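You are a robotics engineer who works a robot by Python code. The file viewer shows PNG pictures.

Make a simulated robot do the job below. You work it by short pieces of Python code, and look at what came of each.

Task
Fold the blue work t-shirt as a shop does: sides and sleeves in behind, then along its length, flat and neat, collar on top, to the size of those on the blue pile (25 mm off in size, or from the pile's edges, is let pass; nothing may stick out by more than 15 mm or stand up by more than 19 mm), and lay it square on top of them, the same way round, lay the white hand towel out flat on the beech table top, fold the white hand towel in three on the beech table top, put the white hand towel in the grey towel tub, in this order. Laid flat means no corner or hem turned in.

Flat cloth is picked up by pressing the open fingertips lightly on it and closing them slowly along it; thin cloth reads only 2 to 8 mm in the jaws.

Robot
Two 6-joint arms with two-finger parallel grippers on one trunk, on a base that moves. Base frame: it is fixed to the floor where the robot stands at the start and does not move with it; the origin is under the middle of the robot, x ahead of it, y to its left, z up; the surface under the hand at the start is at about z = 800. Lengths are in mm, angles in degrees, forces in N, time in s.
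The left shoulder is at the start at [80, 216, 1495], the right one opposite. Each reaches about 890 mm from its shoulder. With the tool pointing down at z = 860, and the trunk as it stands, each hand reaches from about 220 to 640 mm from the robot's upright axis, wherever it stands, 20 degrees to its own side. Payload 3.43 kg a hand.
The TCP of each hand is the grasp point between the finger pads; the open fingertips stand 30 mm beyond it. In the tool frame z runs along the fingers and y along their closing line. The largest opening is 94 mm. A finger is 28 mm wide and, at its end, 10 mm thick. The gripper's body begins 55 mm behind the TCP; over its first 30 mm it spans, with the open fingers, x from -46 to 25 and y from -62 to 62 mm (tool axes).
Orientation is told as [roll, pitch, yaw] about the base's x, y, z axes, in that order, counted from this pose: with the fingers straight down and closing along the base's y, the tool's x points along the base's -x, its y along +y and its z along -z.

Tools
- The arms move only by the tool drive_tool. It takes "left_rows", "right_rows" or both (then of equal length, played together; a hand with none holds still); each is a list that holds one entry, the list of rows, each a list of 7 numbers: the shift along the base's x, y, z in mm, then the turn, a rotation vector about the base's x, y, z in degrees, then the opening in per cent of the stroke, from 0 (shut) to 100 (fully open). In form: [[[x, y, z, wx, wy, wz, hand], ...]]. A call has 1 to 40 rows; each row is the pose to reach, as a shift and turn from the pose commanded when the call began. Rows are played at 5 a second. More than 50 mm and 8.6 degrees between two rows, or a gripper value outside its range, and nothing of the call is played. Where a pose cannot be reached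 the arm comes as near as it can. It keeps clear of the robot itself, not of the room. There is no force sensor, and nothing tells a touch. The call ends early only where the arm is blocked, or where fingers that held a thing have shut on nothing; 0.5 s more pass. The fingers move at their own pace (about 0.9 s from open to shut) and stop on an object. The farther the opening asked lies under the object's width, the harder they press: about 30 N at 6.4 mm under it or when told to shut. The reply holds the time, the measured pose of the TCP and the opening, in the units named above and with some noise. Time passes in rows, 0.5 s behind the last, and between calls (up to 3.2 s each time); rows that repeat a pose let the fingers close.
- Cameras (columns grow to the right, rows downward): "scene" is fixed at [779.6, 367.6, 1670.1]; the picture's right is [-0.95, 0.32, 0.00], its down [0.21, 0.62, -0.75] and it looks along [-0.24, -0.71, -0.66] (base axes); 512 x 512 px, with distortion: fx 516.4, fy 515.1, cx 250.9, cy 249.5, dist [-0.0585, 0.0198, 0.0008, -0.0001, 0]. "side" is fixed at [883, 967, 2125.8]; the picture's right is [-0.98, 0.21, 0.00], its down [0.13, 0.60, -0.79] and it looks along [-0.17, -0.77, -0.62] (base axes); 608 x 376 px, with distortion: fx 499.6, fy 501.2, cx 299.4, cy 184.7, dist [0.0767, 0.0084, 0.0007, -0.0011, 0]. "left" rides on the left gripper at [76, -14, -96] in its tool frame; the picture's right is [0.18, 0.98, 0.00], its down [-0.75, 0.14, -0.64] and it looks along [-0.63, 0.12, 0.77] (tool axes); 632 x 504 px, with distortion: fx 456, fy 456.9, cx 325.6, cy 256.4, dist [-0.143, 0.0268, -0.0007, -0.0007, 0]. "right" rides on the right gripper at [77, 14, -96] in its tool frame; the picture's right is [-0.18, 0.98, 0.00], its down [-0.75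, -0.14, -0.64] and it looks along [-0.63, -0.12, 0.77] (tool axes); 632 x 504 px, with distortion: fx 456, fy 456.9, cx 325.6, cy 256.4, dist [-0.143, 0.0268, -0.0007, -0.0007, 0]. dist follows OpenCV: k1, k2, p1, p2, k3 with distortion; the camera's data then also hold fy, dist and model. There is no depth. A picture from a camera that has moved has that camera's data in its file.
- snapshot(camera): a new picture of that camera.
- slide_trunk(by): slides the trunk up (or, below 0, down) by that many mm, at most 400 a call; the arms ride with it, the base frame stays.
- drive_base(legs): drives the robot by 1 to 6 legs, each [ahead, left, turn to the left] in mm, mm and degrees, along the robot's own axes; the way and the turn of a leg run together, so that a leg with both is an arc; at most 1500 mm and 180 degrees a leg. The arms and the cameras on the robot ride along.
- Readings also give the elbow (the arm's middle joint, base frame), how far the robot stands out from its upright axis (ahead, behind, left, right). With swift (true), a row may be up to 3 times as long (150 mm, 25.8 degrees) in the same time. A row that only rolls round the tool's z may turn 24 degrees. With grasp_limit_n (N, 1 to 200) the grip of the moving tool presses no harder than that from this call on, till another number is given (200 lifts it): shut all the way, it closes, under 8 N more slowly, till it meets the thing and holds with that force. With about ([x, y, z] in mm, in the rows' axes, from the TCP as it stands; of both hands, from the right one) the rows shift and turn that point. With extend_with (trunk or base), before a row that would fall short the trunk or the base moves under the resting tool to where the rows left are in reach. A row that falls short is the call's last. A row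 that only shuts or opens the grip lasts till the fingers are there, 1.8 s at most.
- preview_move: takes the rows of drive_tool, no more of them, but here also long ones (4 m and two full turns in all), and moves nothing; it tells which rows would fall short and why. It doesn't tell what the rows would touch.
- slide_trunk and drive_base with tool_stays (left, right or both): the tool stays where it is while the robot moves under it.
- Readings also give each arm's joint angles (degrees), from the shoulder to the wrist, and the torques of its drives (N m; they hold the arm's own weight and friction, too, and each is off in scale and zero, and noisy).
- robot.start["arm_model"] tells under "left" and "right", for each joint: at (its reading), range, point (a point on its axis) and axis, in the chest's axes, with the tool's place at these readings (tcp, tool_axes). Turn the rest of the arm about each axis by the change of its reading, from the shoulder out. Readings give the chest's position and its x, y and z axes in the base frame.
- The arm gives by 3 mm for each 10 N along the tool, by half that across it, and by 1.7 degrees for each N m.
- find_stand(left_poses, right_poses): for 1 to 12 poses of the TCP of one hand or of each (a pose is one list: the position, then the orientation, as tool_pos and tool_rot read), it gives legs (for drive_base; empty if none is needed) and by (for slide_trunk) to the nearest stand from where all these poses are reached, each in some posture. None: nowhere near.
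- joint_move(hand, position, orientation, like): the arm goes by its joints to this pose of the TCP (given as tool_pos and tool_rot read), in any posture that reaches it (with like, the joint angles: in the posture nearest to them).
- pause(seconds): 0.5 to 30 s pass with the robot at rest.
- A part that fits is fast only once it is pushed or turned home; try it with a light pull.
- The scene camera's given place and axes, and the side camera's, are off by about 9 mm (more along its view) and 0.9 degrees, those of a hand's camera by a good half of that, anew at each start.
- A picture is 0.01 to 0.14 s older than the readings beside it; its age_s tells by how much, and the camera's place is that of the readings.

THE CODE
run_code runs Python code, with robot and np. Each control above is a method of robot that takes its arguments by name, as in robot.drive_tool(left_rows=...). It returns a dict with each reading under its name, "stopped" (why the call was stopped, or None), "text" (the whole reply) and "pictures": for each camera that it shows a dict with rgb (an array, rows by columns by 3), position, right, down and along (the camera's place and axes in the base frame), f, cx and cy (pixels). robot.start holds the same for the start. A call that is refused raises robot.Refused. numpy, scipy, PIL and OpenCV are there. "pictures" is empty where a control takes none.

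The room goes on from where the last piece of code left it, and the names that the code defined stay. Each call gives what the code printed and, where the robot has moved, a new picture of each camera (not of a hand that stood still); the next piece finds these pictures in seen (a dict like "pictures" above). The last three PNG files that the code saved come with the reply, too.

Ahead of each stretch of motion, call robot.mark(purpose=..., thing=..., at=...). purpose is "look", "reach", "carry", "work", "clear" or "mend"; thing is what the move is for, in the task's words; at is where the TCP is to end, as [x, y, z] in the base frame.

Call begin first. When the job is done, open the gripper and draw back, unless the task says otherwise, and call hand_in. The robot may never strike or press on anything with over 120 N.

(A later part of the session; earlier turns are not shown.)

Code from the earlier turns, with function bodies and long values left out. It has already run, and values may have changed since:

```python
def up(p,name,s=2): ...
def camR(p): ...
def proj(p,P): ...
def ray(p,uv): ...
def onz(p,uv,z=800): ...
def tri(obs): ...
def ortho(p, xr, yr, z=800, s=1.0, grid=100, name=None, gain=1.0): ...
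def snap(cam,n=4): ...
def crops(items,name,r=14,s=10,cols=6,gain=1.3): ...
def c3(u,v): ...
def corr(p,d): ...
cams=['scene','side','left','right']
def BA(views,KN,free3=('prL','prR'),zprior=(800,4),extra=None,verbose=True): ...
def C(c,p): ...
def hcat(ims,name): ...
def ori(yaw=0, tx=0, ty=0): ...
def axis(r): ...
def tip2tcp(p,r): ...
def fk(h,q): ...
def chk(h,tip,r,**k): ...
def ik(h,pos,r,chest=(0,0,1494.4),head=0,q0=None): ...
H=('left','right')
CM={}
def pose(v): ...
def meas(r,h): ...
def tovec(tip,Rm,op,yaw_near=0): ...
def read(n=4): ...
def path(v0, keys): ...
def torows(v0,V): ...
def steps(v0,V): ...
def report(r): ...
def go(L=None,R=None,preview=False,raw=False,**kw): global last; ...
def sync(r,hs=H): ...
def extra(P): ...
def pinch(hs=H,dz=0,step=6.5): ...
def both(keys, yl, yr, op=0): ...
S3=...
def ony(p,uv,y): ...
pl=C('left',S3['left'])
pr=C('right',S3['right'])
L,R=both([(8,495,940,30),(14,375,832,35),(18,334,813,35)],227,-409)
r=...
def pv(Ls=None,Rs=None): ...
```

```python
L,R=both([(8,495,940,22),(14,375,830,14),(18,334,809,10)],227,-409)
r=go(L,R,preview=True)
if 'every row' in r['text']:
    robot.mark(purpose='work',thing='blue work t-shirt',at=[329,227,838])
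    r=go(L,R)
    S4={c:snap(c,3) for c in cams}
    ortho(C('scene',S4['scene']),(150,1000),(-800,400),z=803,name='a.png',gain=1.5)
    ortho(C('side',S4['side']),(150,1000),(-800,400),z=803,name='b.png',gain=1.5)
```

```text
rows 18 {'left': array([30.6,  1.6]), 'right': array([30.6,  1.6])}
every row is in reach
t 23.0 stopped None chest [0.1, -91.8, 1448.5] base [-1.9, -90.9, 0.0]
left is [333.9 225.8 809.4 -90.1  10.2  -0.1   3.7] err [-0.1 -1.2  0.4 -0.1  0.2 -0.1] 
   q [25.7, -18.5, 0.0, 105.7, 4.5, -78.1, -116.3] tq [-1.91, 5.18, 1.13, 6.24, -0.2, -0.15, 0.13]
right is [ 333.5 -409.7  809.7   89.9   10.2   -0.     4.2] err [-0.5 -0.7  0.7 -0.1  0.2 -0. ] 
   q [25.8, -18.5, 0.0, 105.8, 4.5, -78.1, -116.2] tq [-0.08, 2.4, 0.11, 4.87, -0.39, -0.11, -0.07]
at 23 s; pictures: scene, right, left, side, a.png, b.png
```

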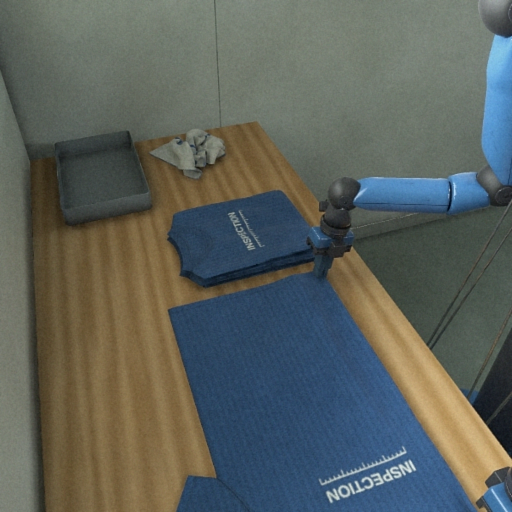

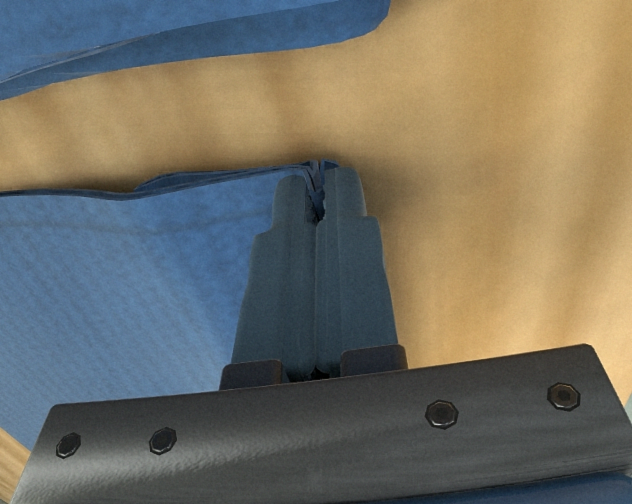

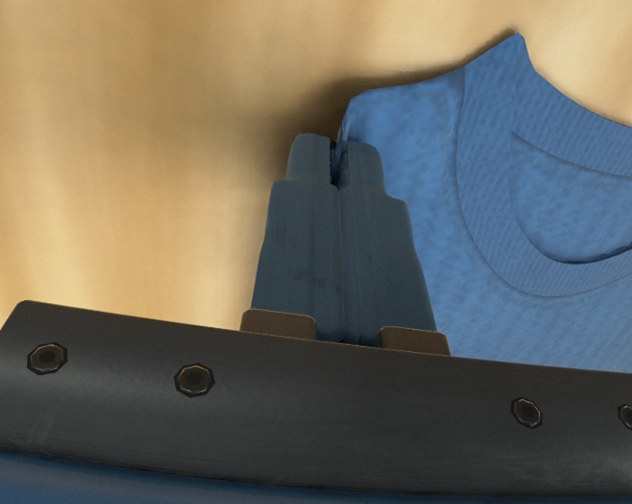

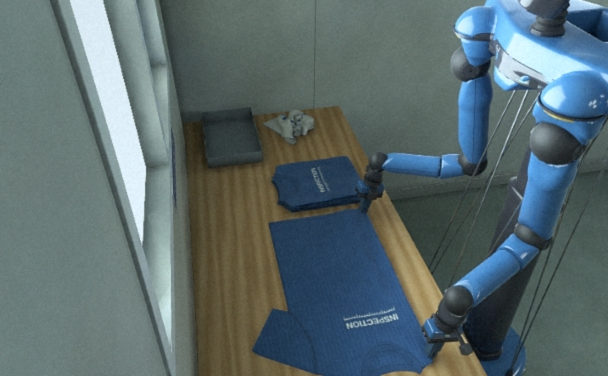

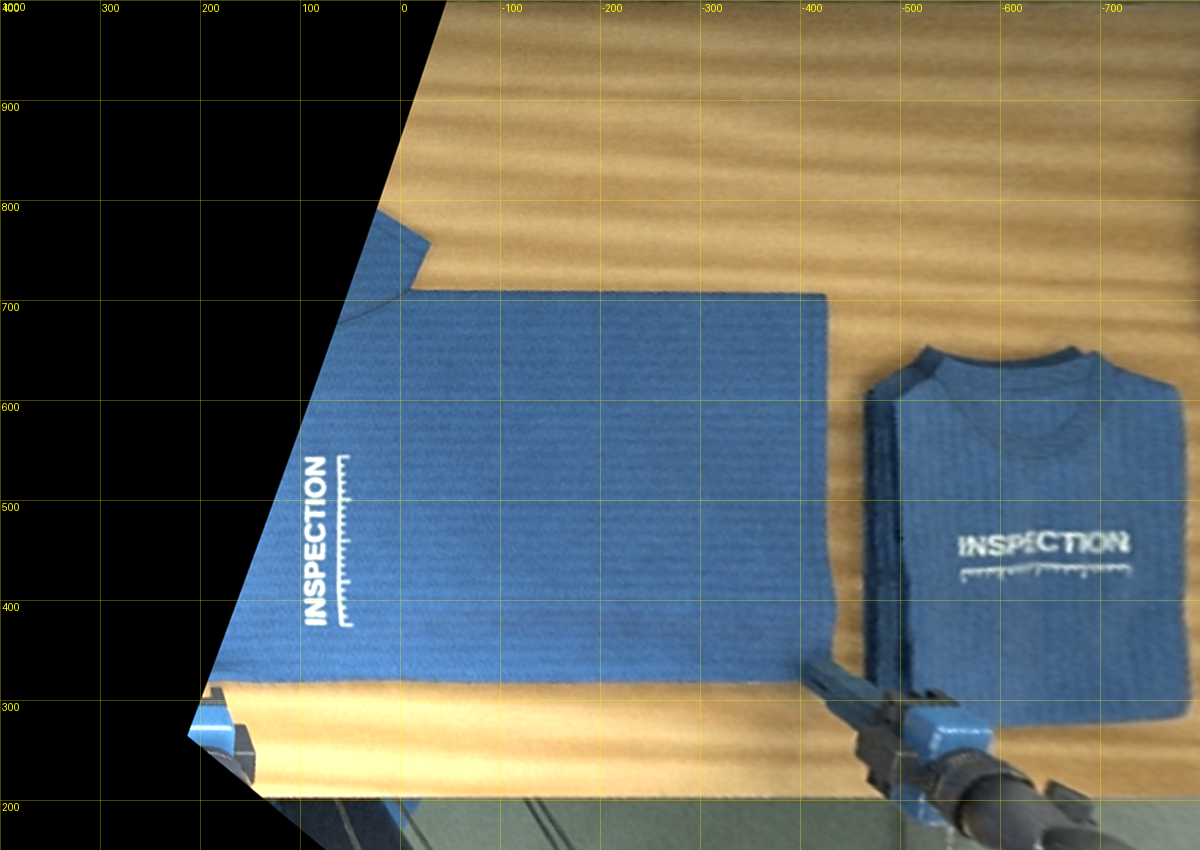

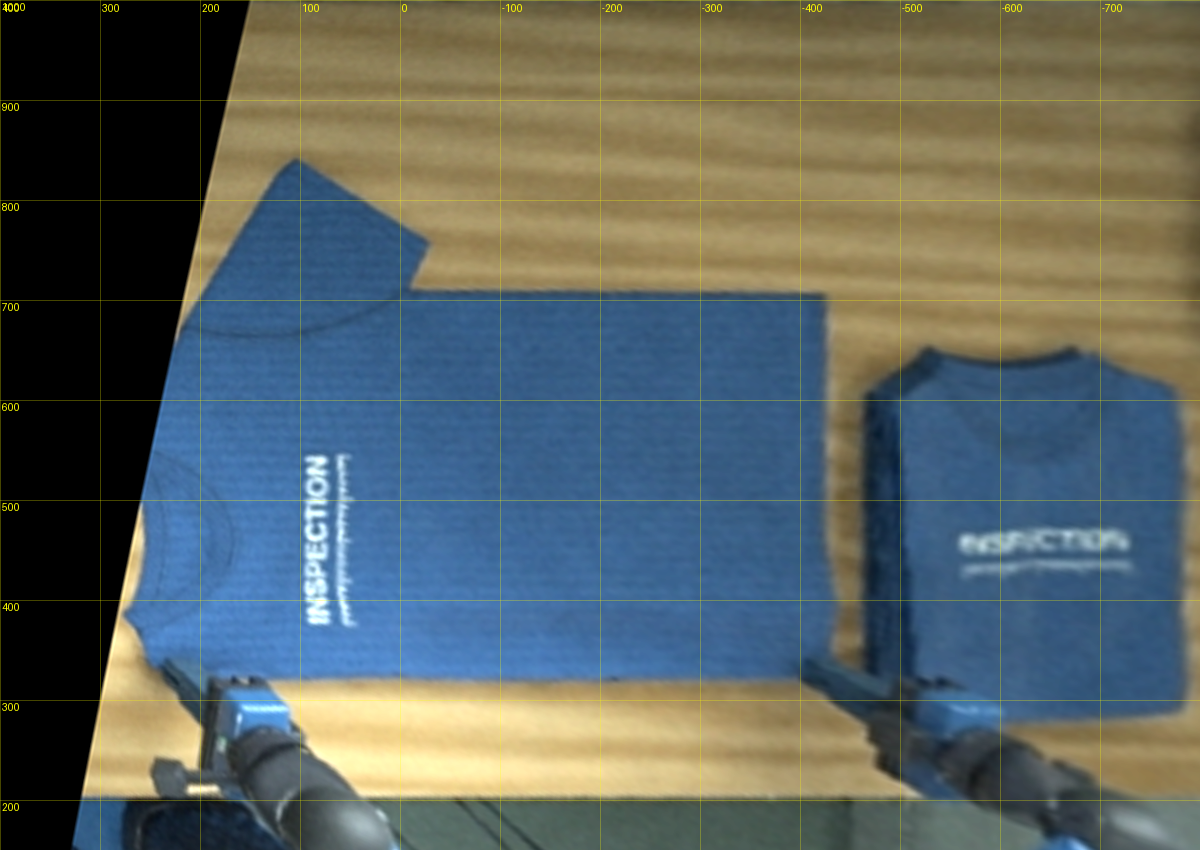

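```python
def K2(keys): # (row,x,z,tx,op,yl,yr)
    return [(n,[x,yl,z,-90,t,0,o]) for n,x,z,t,o,yl,yr in keys],[(n,[x,yr,z,90,t,0,o]) for n,x,z,t,o,yl,yr in keys]
L,R=K2([(1,334,809,10,16,227,-409),(4,325,812,6,30,227,-409),(8,326,860,3,34,227,-409)])
r=go(L,R,preview=True)
if 'every row' in r['text']:
    robot.mark(purpose='clear',thing='blue work t-shirt',at=[325,227,890])
    r=go(L,R)
    robot.mark(purpose='reach',thing='blue work t-shirt',at=[600,225,829])
    L,R=K2([(6,480,868,0,44,226,-408),(11,600,845,0,50,225,-407)])
    r=go(L,R)
    S5={c:snap(c,3) for c in cams}
    ortho(C('scene',S5['scene']),(150,1000),(-800,400),z=804,name='a.png',gain=1.5)
    ortho(C('side',S5['side']),(150,1000),(-800,400),z=804,name='b.png',gain=1.5)
    hcat([ortho(C('left',S5['left']),(430,760),(100,330),z=802,s=3,grid=50),ortho(C('right',S5['right']),(430,760),(-500,-270),z=802,s=3,grid=50)],'c.png')
```

```text
rows 8 {'left': array([16.5,  1.7]), 'right': array([16.5,  1.7])}
every row is in reach
t 30.2 stopped None chest [-0.0, -91.8, 1448.4] base [-1.9, -90.9, 0.0]
left is [325.7 226.5 860.4 -90.1   3.1   0.2  33.8] err [-0.3 -0.5  0.4 -0.1  0.1  0.2] 
   q [23.6, -16.2, 0.0, 113.7, 1.1, -94.6, -113.6] tq [-1.56, 6.63, 1.11, 6.62, 0.07, 0.02, 0.09]
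right is [ 325.4 -409.8  860.    89.9    3.2   -0.    33.3] err [-0.6 -0.8  0.  -0.1  0.2 -0. ] 
   q [23.8, -16.2, 0.0, 113.7, 1.3, -94.6, -113.5] tq [-0.69, 4.98, 0.45, 5.47, 0.04, 0.03, -0.12]
t 32.9 stopped None chest [0.2, -91.9, 1448.4] base [-1.9, -90.9, 0.0]
left is [599.4 224.7 845.2 -90.   -0.1   0.2  50.8] err [-0.6 -0.3  0.2  0.  -0.1  0.2] 
   q [10.9, 31.1, 0.0, 51.6, -0.2, -82.7, -100.9] tq [-1.61, 20.48, 1.01, 6.78, 0.07, -0.01, 0.1]
right is [ 598.9 -407.8  845.4   89.9   -0.1   -0.3   50.3] err [-1.1 -0.8  0.4 -0.1 -0.1 -0.3] 
   q [10.8, 30.9, 0.0, 52.0, -0.3, -82.9, -100.7] tq [-0.22, 22.78, 0.39, 5.67, 0.02, -0.05, -0.13]
at 33 s; pictures: scene, right, left, side, a.png, b.png, c.png
```

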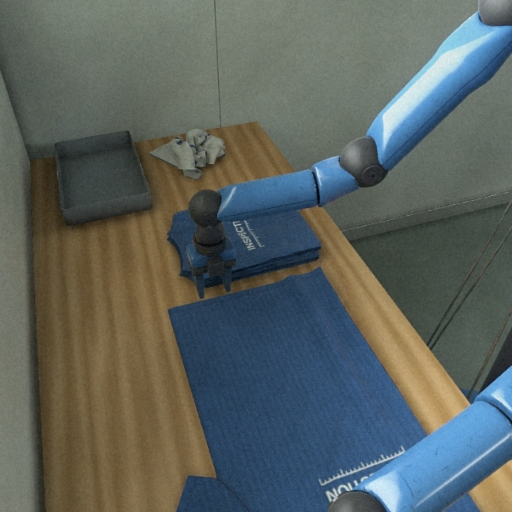

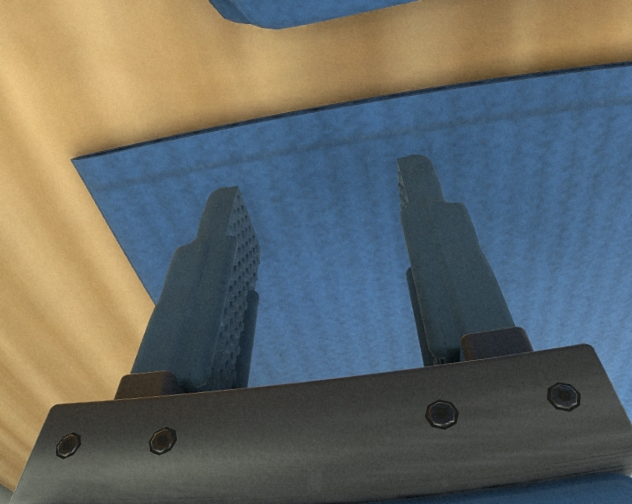

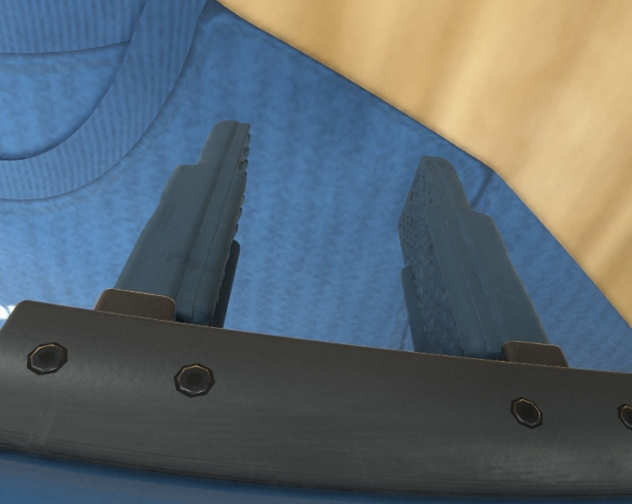

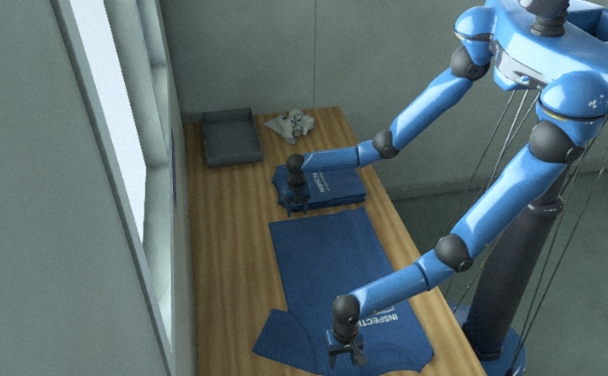

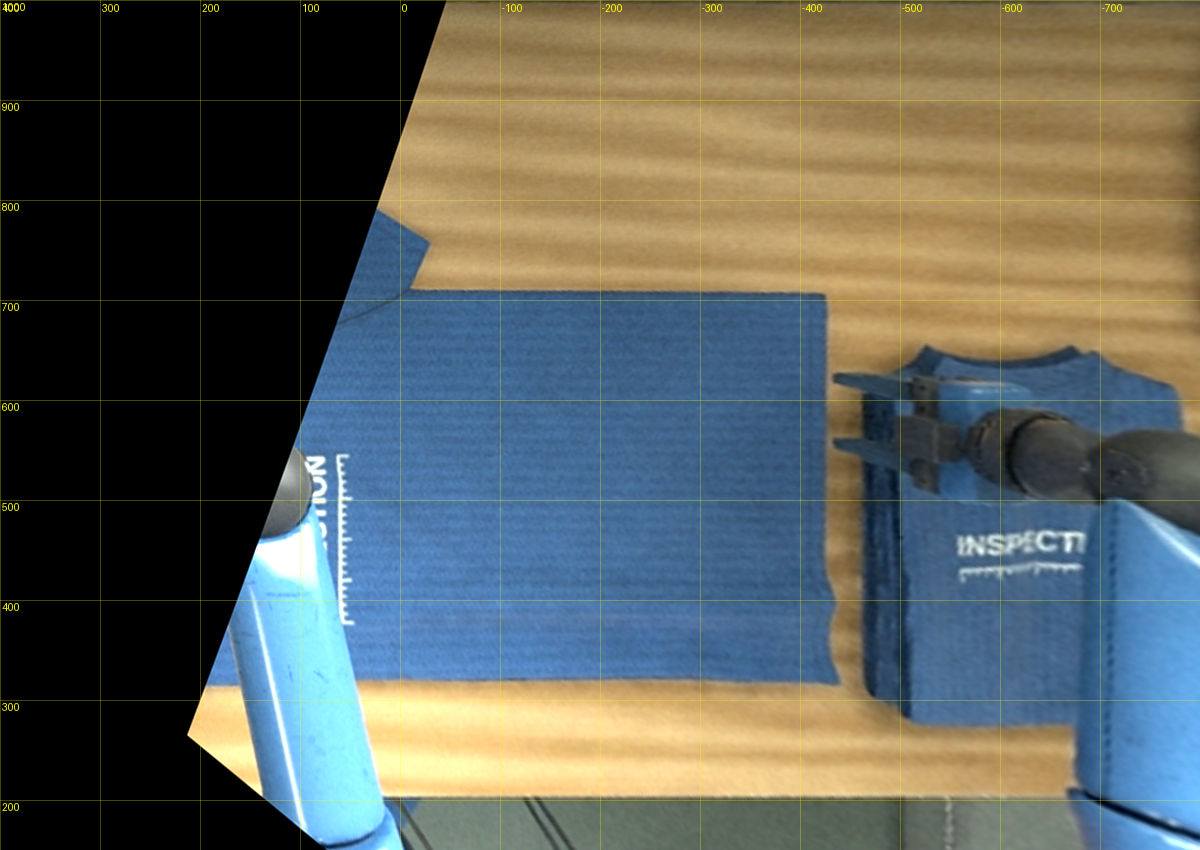

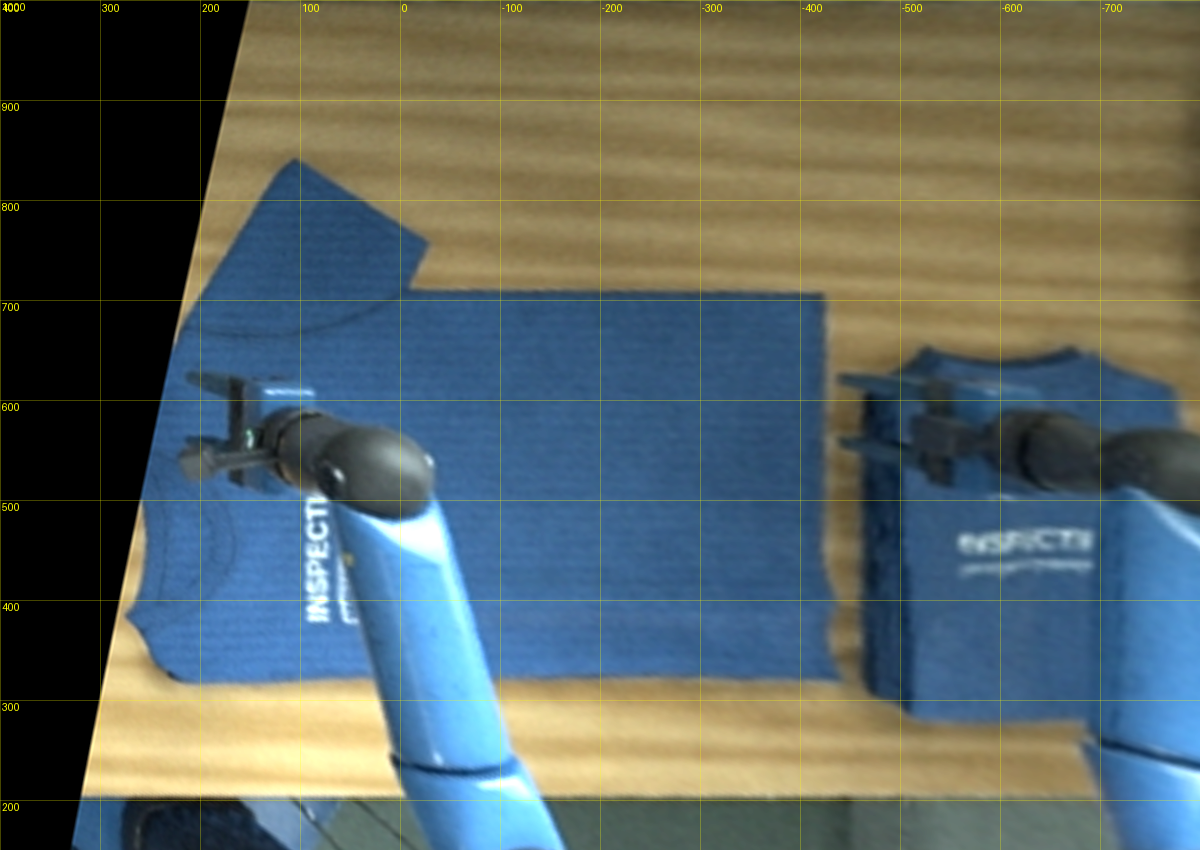

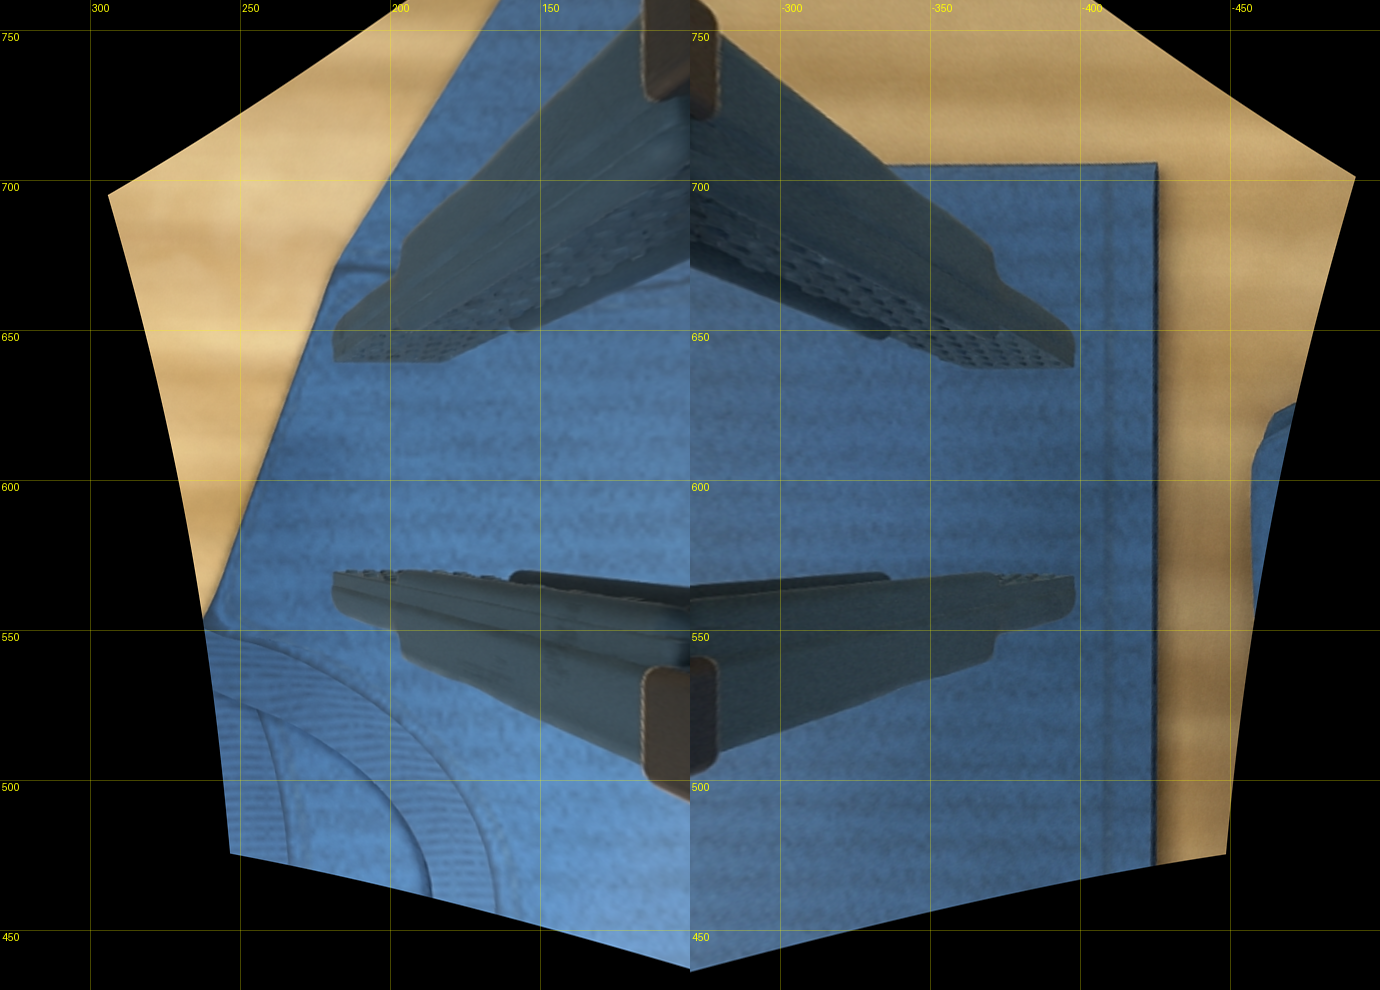

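```python
def pinch(hs=H,dz=0,step=6.5,keep=None,final=4):
    # keep: per hand, unit xy direction of the finger that is to stay still
    A={}
    for h in hs:
        v=CM[h].copy(); ops=list(np.arange(v[6]-step,9,-step))+[0,0,0]; rows=[]; prev=v[6]
        for i,o in enumerate(ops):
            w=v.copy(); w[6]=o; w[2]+=dz*min(1,(i+1)/3)
            if keep and keep.get(h) is not None: w[:2]+=np.array(keep[h],float)*(v[6]-max(prev,final))/2
            prev=o; rows.append(w)
        A[h]=rows
    return go(A.get('left'),A.get('right'),raw=True)
robot.mark(purpose='reach',thing='blue work t-shirt',at=[602,225,830])
r=go([(4,[602,225,807,-90,0,0,50]),(6,[602,225,800,-90,0,0,50])],[(4,[597,-407,807,90,0,0,50]),(6,[597,-407,800,90,0,0,50])])
robot.mark(purpose='work',thing='blue work t-shirt',at=[579,225,830])
r=pinch(keep=dict(left=(-1,0),right=(-1,0)))
S6={c:snap(c,3) for c in cams}
ortho(C('side',S6['side']),(150,1000),(-800,400),z=804,name='b.png',gain=1.5)
```

```text
t 34.9 stopped None chest [-1.3, -91.8, 1448.4] base [-1.9, -90.9, 0.0]
left is [602.  224.6 802.5 -90.1  -0.1   0.   52.9] err [ 0.  -0.4  2.5 -0.1 -0.1  0. ] 
   q [10.9, 36.9, 0.0, 32.9, -0.1, -70.0, -100.9] tq [-1.11, 19.25, 1.11, 4.25, 0.07, -0.05, 0.06]
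right is [ 596.8 -407.8  803.    89.9    0.1   -0.4   50.3] err [-0.2 -0.8  3.  -0.1  0.1 -0.4] 
   q [10.8, 34.5, 0.0, 37.5, -0.4, -71.8, -100.6] tq [-0.75, 19.6, 0.3, 3.75, 0.06, 0.02, -0.1]
t 37.3 stopped None chest [-0.8, -91.7, 1448.4] base [-1.9, -90.9, 0.0]
left is [579.5 224.5 802.7 -90.1   0.4  -0.    4.1] err [ 0.5 -0.5  2.7 -0.1  0.4 -0. ] 
   q [11.4, 29.2, 0.0, 46.7, 0.1, -75.6, -101.5] tq [-1.39, 17.99, 1.13, 4.42, -0.1, -0.22, 0.08]
right is [ 575.6 -407.8  803.2   90.2    0.2    0.     4.4] err [ 1.6 -0.8  3.2  0.2  0.2  0. ] 
   q [11.5, 28.4, 0.0, 48.3, 0.1, -76.4, -101.7] tq [0.65, 16.5, 0.41, 3.33, -0.29, -0.46, -0.13]
at 37 s; pictures: scene, right, left, side, b.png
```

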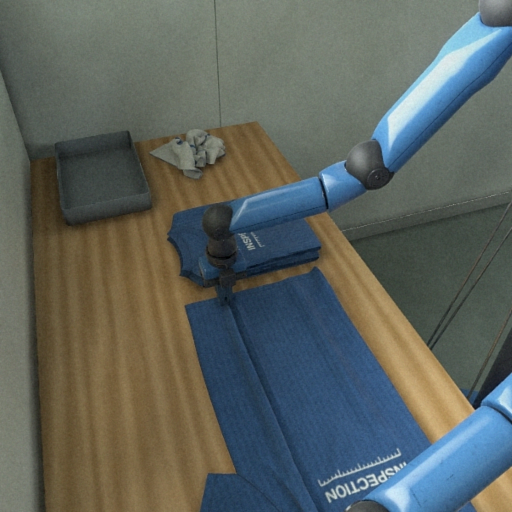

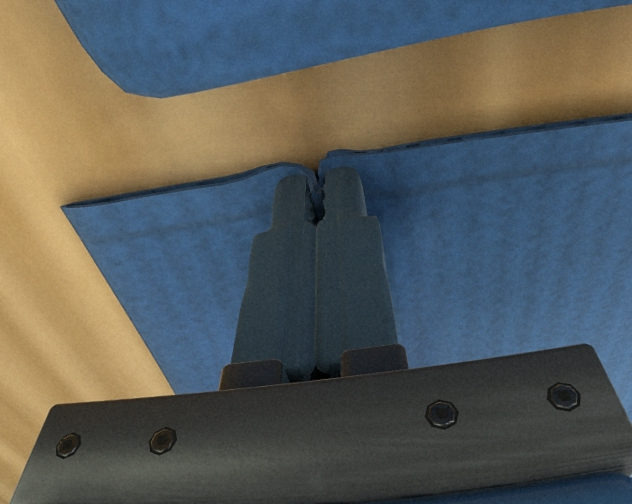

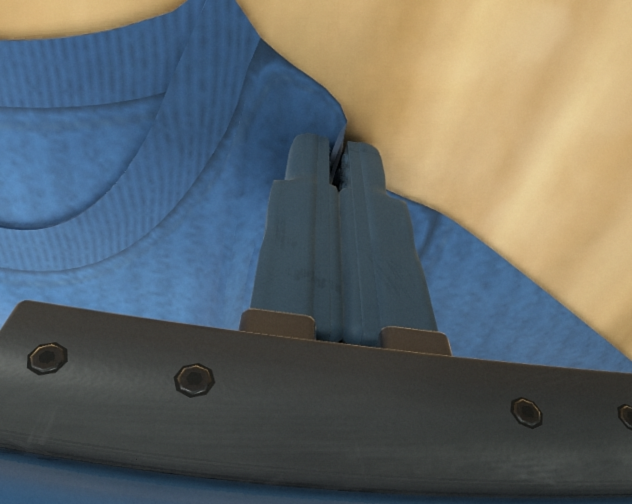

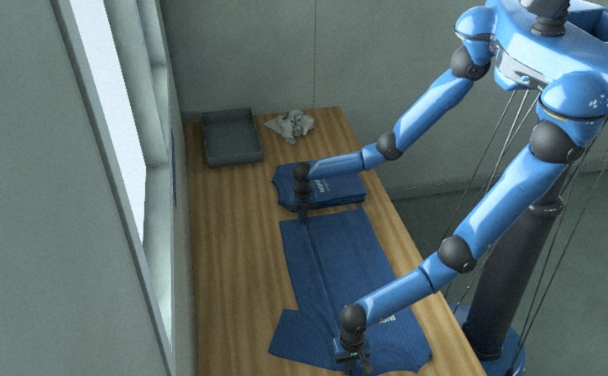

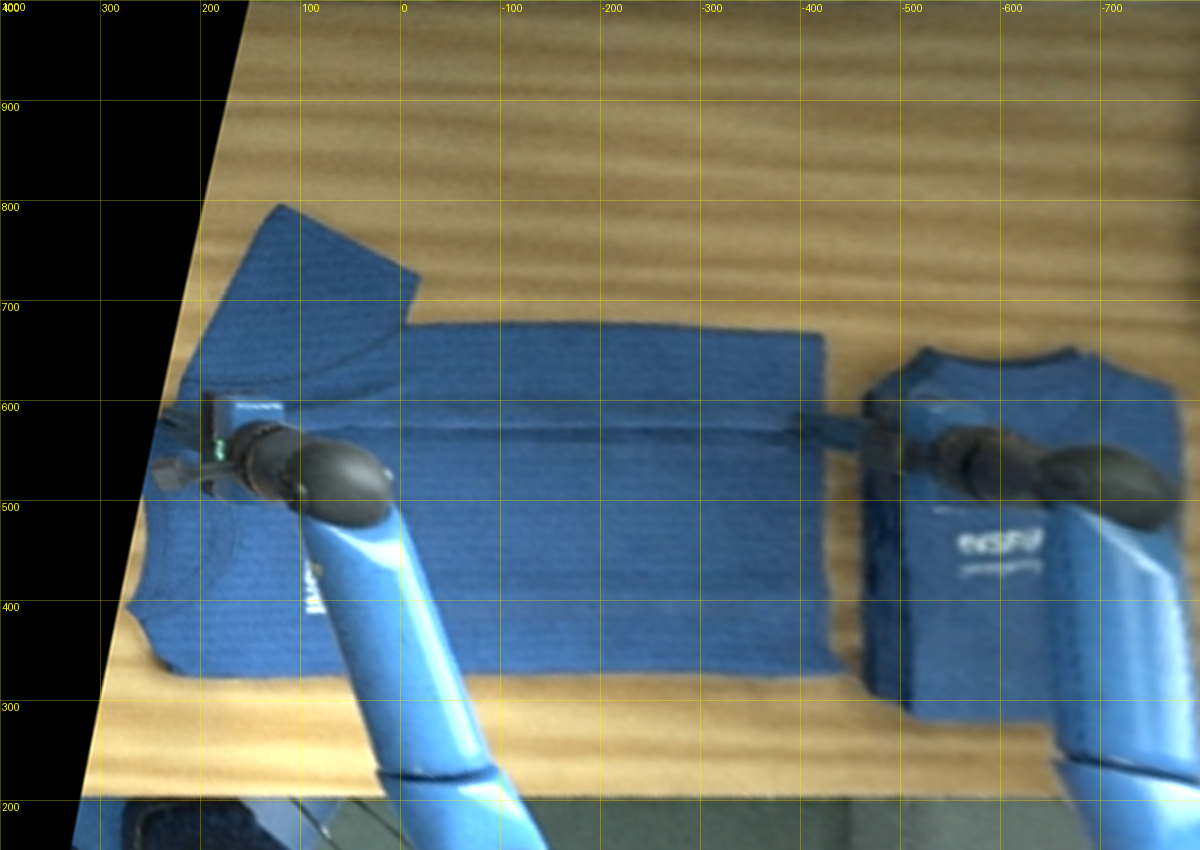

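```python
def both2(keys,yl=227,yr=-409,dxr=-3,op=0):
    return [(n,[x,yl,z,-90,t,0,op]) for n,x,z,t in keys],[(n,[x+dxr,yr,z,90,t,0,op]) for n,x,z,t in keys]
L,R=both2([(4,552,855,1),(7,500,925,7),(11,430,1005,17),(16,353,1040,23)])
r=go(L,R,preview=True)
if 'every row' in r['text']:
    robot.mark(purpose='work',thing='blue work t-shirt',at=[341,227,1068])
    r=go(L,R)
    S7={c:snap(c,3) for c in cams}; up(S7['scene'],'a.png',2); up(S7['side'],'b.png',2)
    ortho(C('side',S7['side']),(150,800),(-500,400),z=804,name='c.png',gain=1.5,s=1.5)
```

```text
rows 16 {'left': array([32.1,  2.8]), 'right': array([32.1,  2.8])}
every row is in reach
t 41.1 stopped None chest [0.4, -91.8, 1448.4] base [-1.9, -90.9, 0.0]
left is [ 352.8  226.3 1039.8  -90.1   22.8   -0.1    3.9] err [-0.2 -0.7 -0.2 -0.1 -0.2 -0.1] 
   q [29.6, -15.9, 0.0, 144.1, 11.7, -107.8, -114.1] tq [-1.97, 6.71, 1.15, 6.26, 0.03, 0.37, 0.15]
right is [ 349.9 -409.4 1039.5   90.1   22.6    0.     4.2] err [-0.1 -0.4 -0.5  0.1 -0.4  0. ] 
   q [29.7, -16.4, 0.0, 144.4, 11.6, -107.7, -114.3] tq [-0.82, 5.57, 0.31, 5.1, -0.04, 0.41, -0.04]
at 43 s; pictures: scene, right, left, side, a.png, b.png, c.png
```

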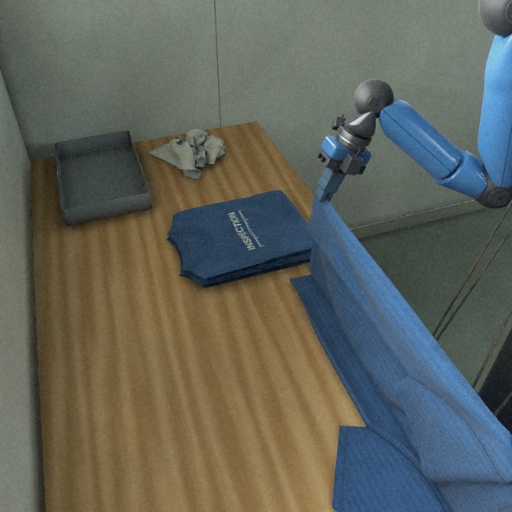

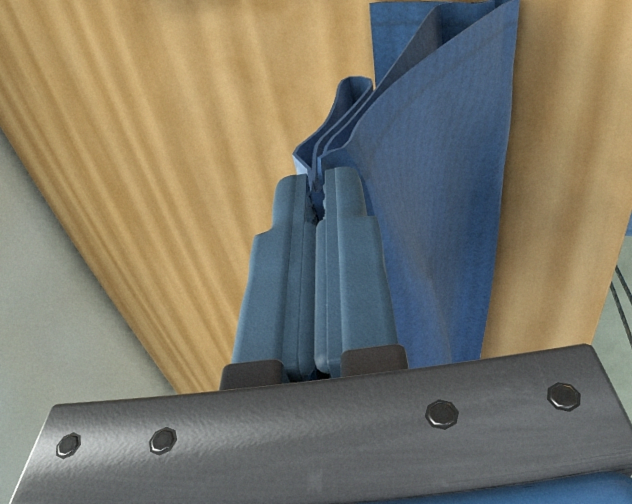

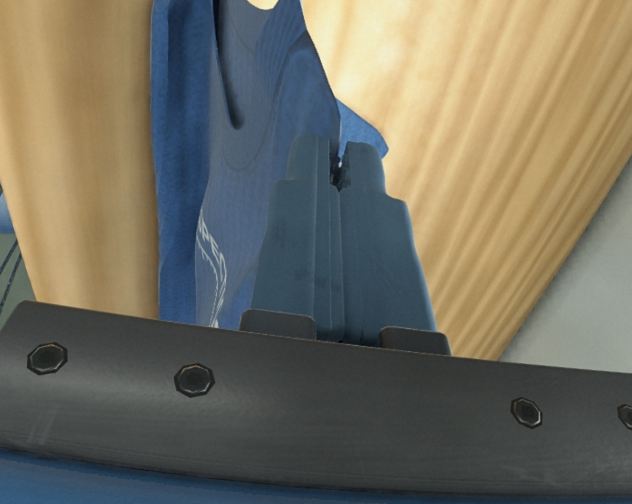

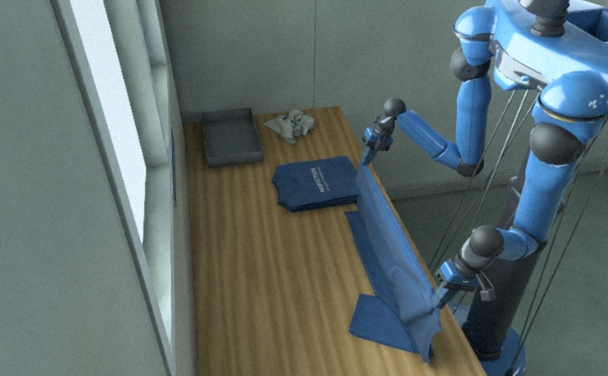

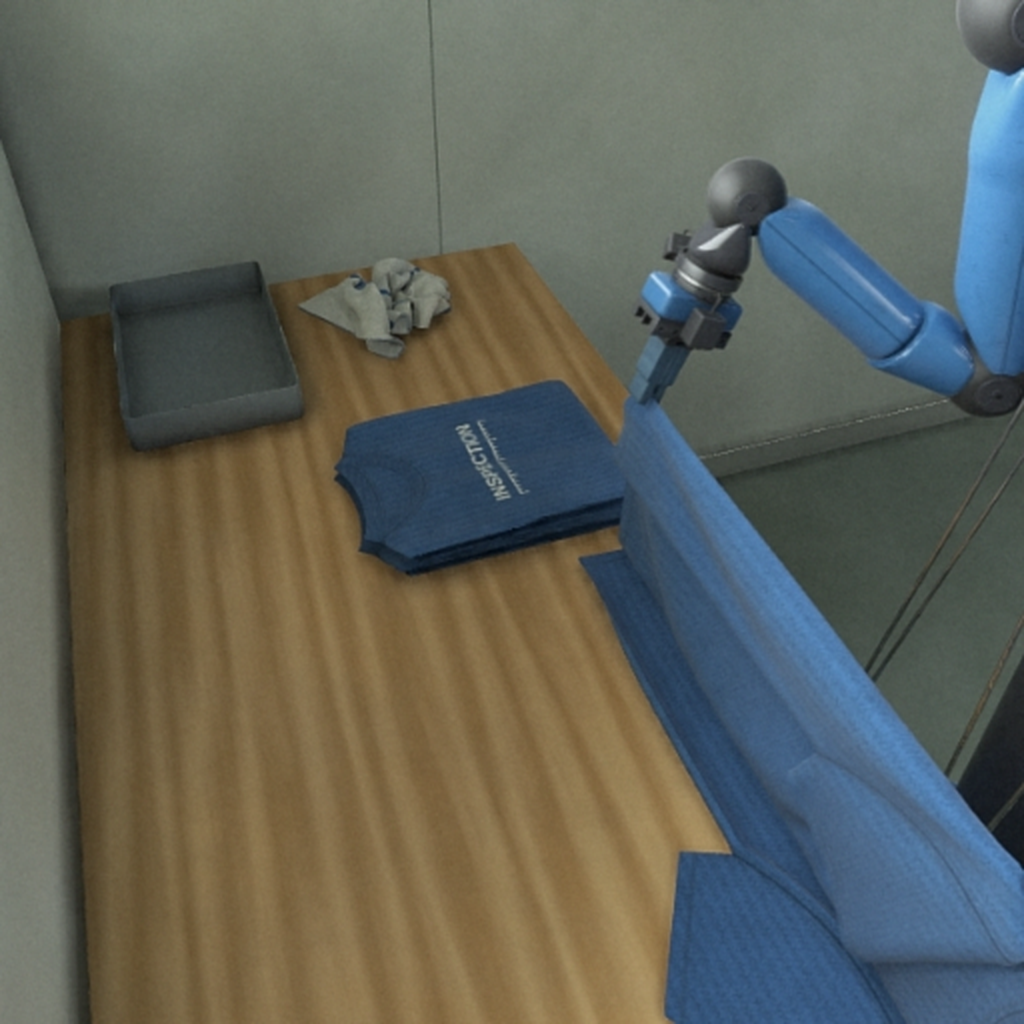

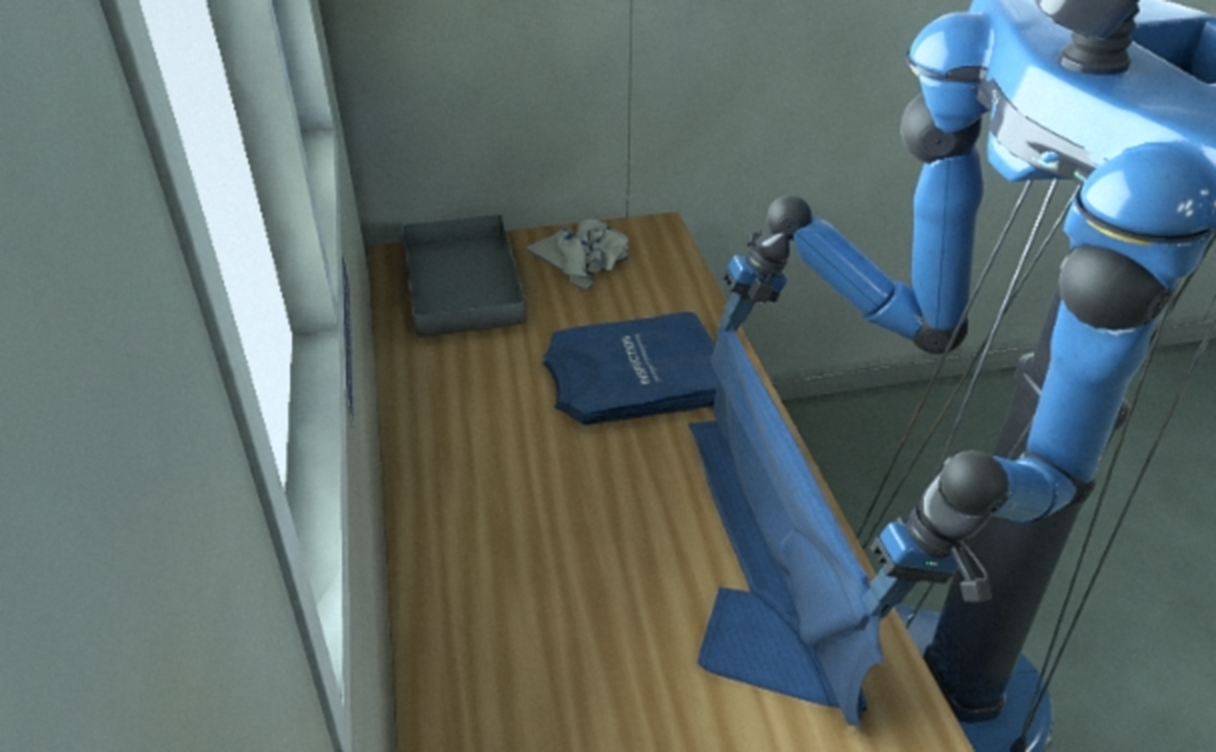

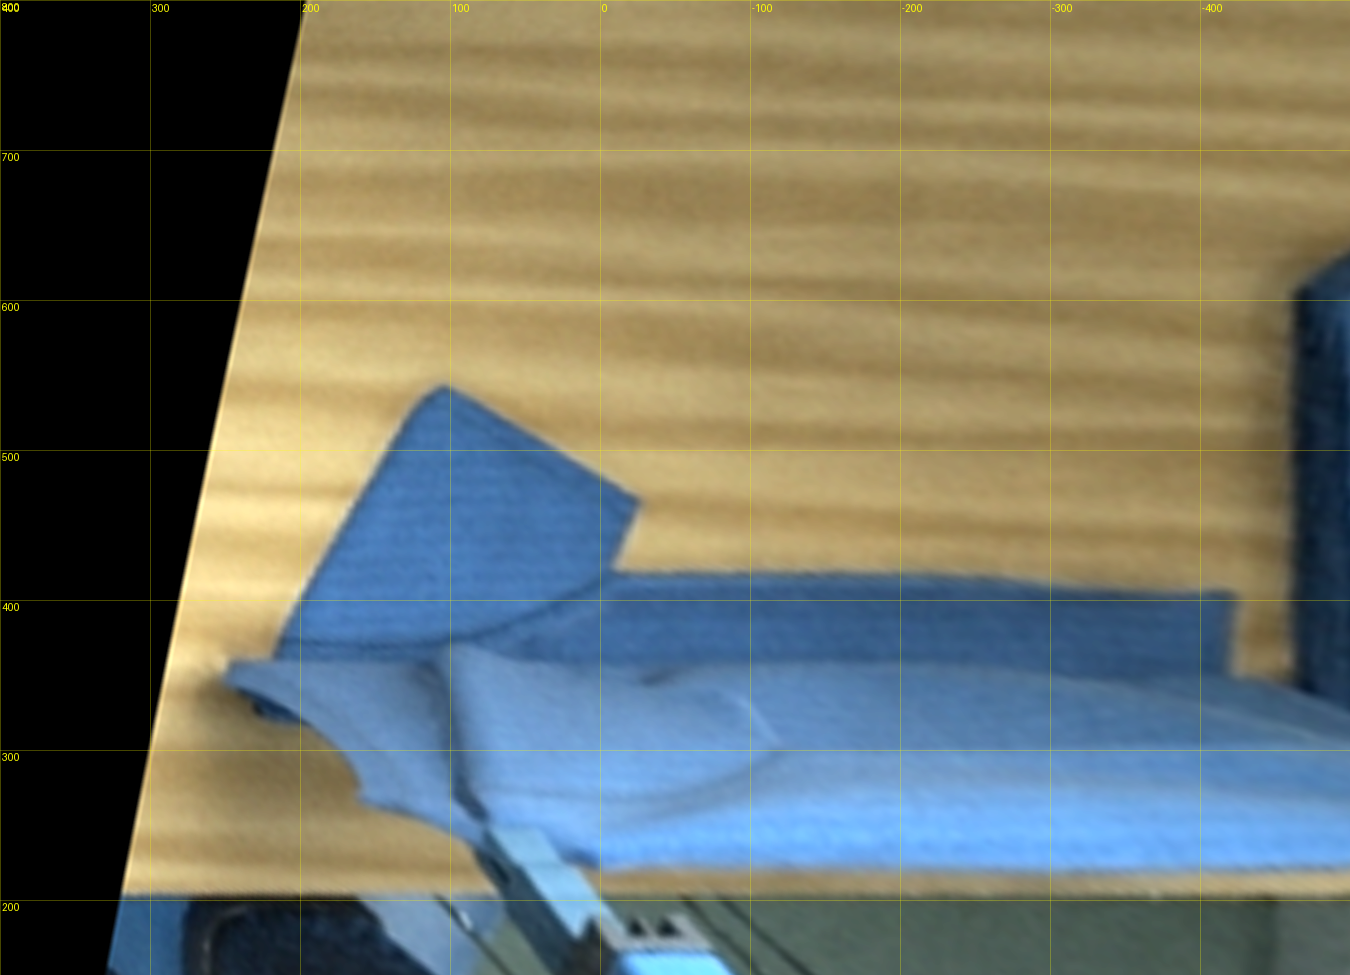

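```python
L,R=both2([(5,402,1000,18),(9,470,935,9),(13,540,858,2),(18,584,809,0)])
r=go(L,R,preview=True)
if 'every row' in r['text']:
    robot.mark(purpose='work',thing='blue work t-shirt',at=[584,227,839])
    r=go(L,R)
    S8={c:snap(c,3) for c in cams}
    ortho(C('scene',S8['scene']),(200,750),(-800,400),z=806,name='a.png',gain=1.6,s=1.5)
    ortho(C('side',S8['side']),(200,750),(-800,400),z=806,name='b.png',gain=1.6,s=1.5)
```

```text
rows 18 {'left': array([29.4,  2.5]), 'right': array([29.4,  2.5])}
every row is in reach
t 46.7 stopped None chest [-0.3, -91.6, 1448.5] base [-2.0, -90.9, 0.0]
left is [583.8 226.6 809.5 -90.1   0.    0.1   3.9] err [-0.2 -0.4  0.5 -0.1  0.   0.1] 
   q [11.4, 30.1, 0.0, 46.6, -0.2, -76.7, -101.5] tq [-1.2, 19.78, 1.17, 6.42, -0.04, -0.14, 0.06]
right is [ 580.3 -409.7  809.7   90.1   -0.     0.2    4.2] err [-0.7 -0.7  0.7  0.1 -0.   0.2] 
   q [11.7, 29.2, 0.0, 48.2, 0.2, -77.4, -101.8] tq [0.07, 21.64, 0.31, 4.64, -0.04, 0.14, -0.17]
at 47 s; pictures: scene, right, left, side, a.png, b.png
```

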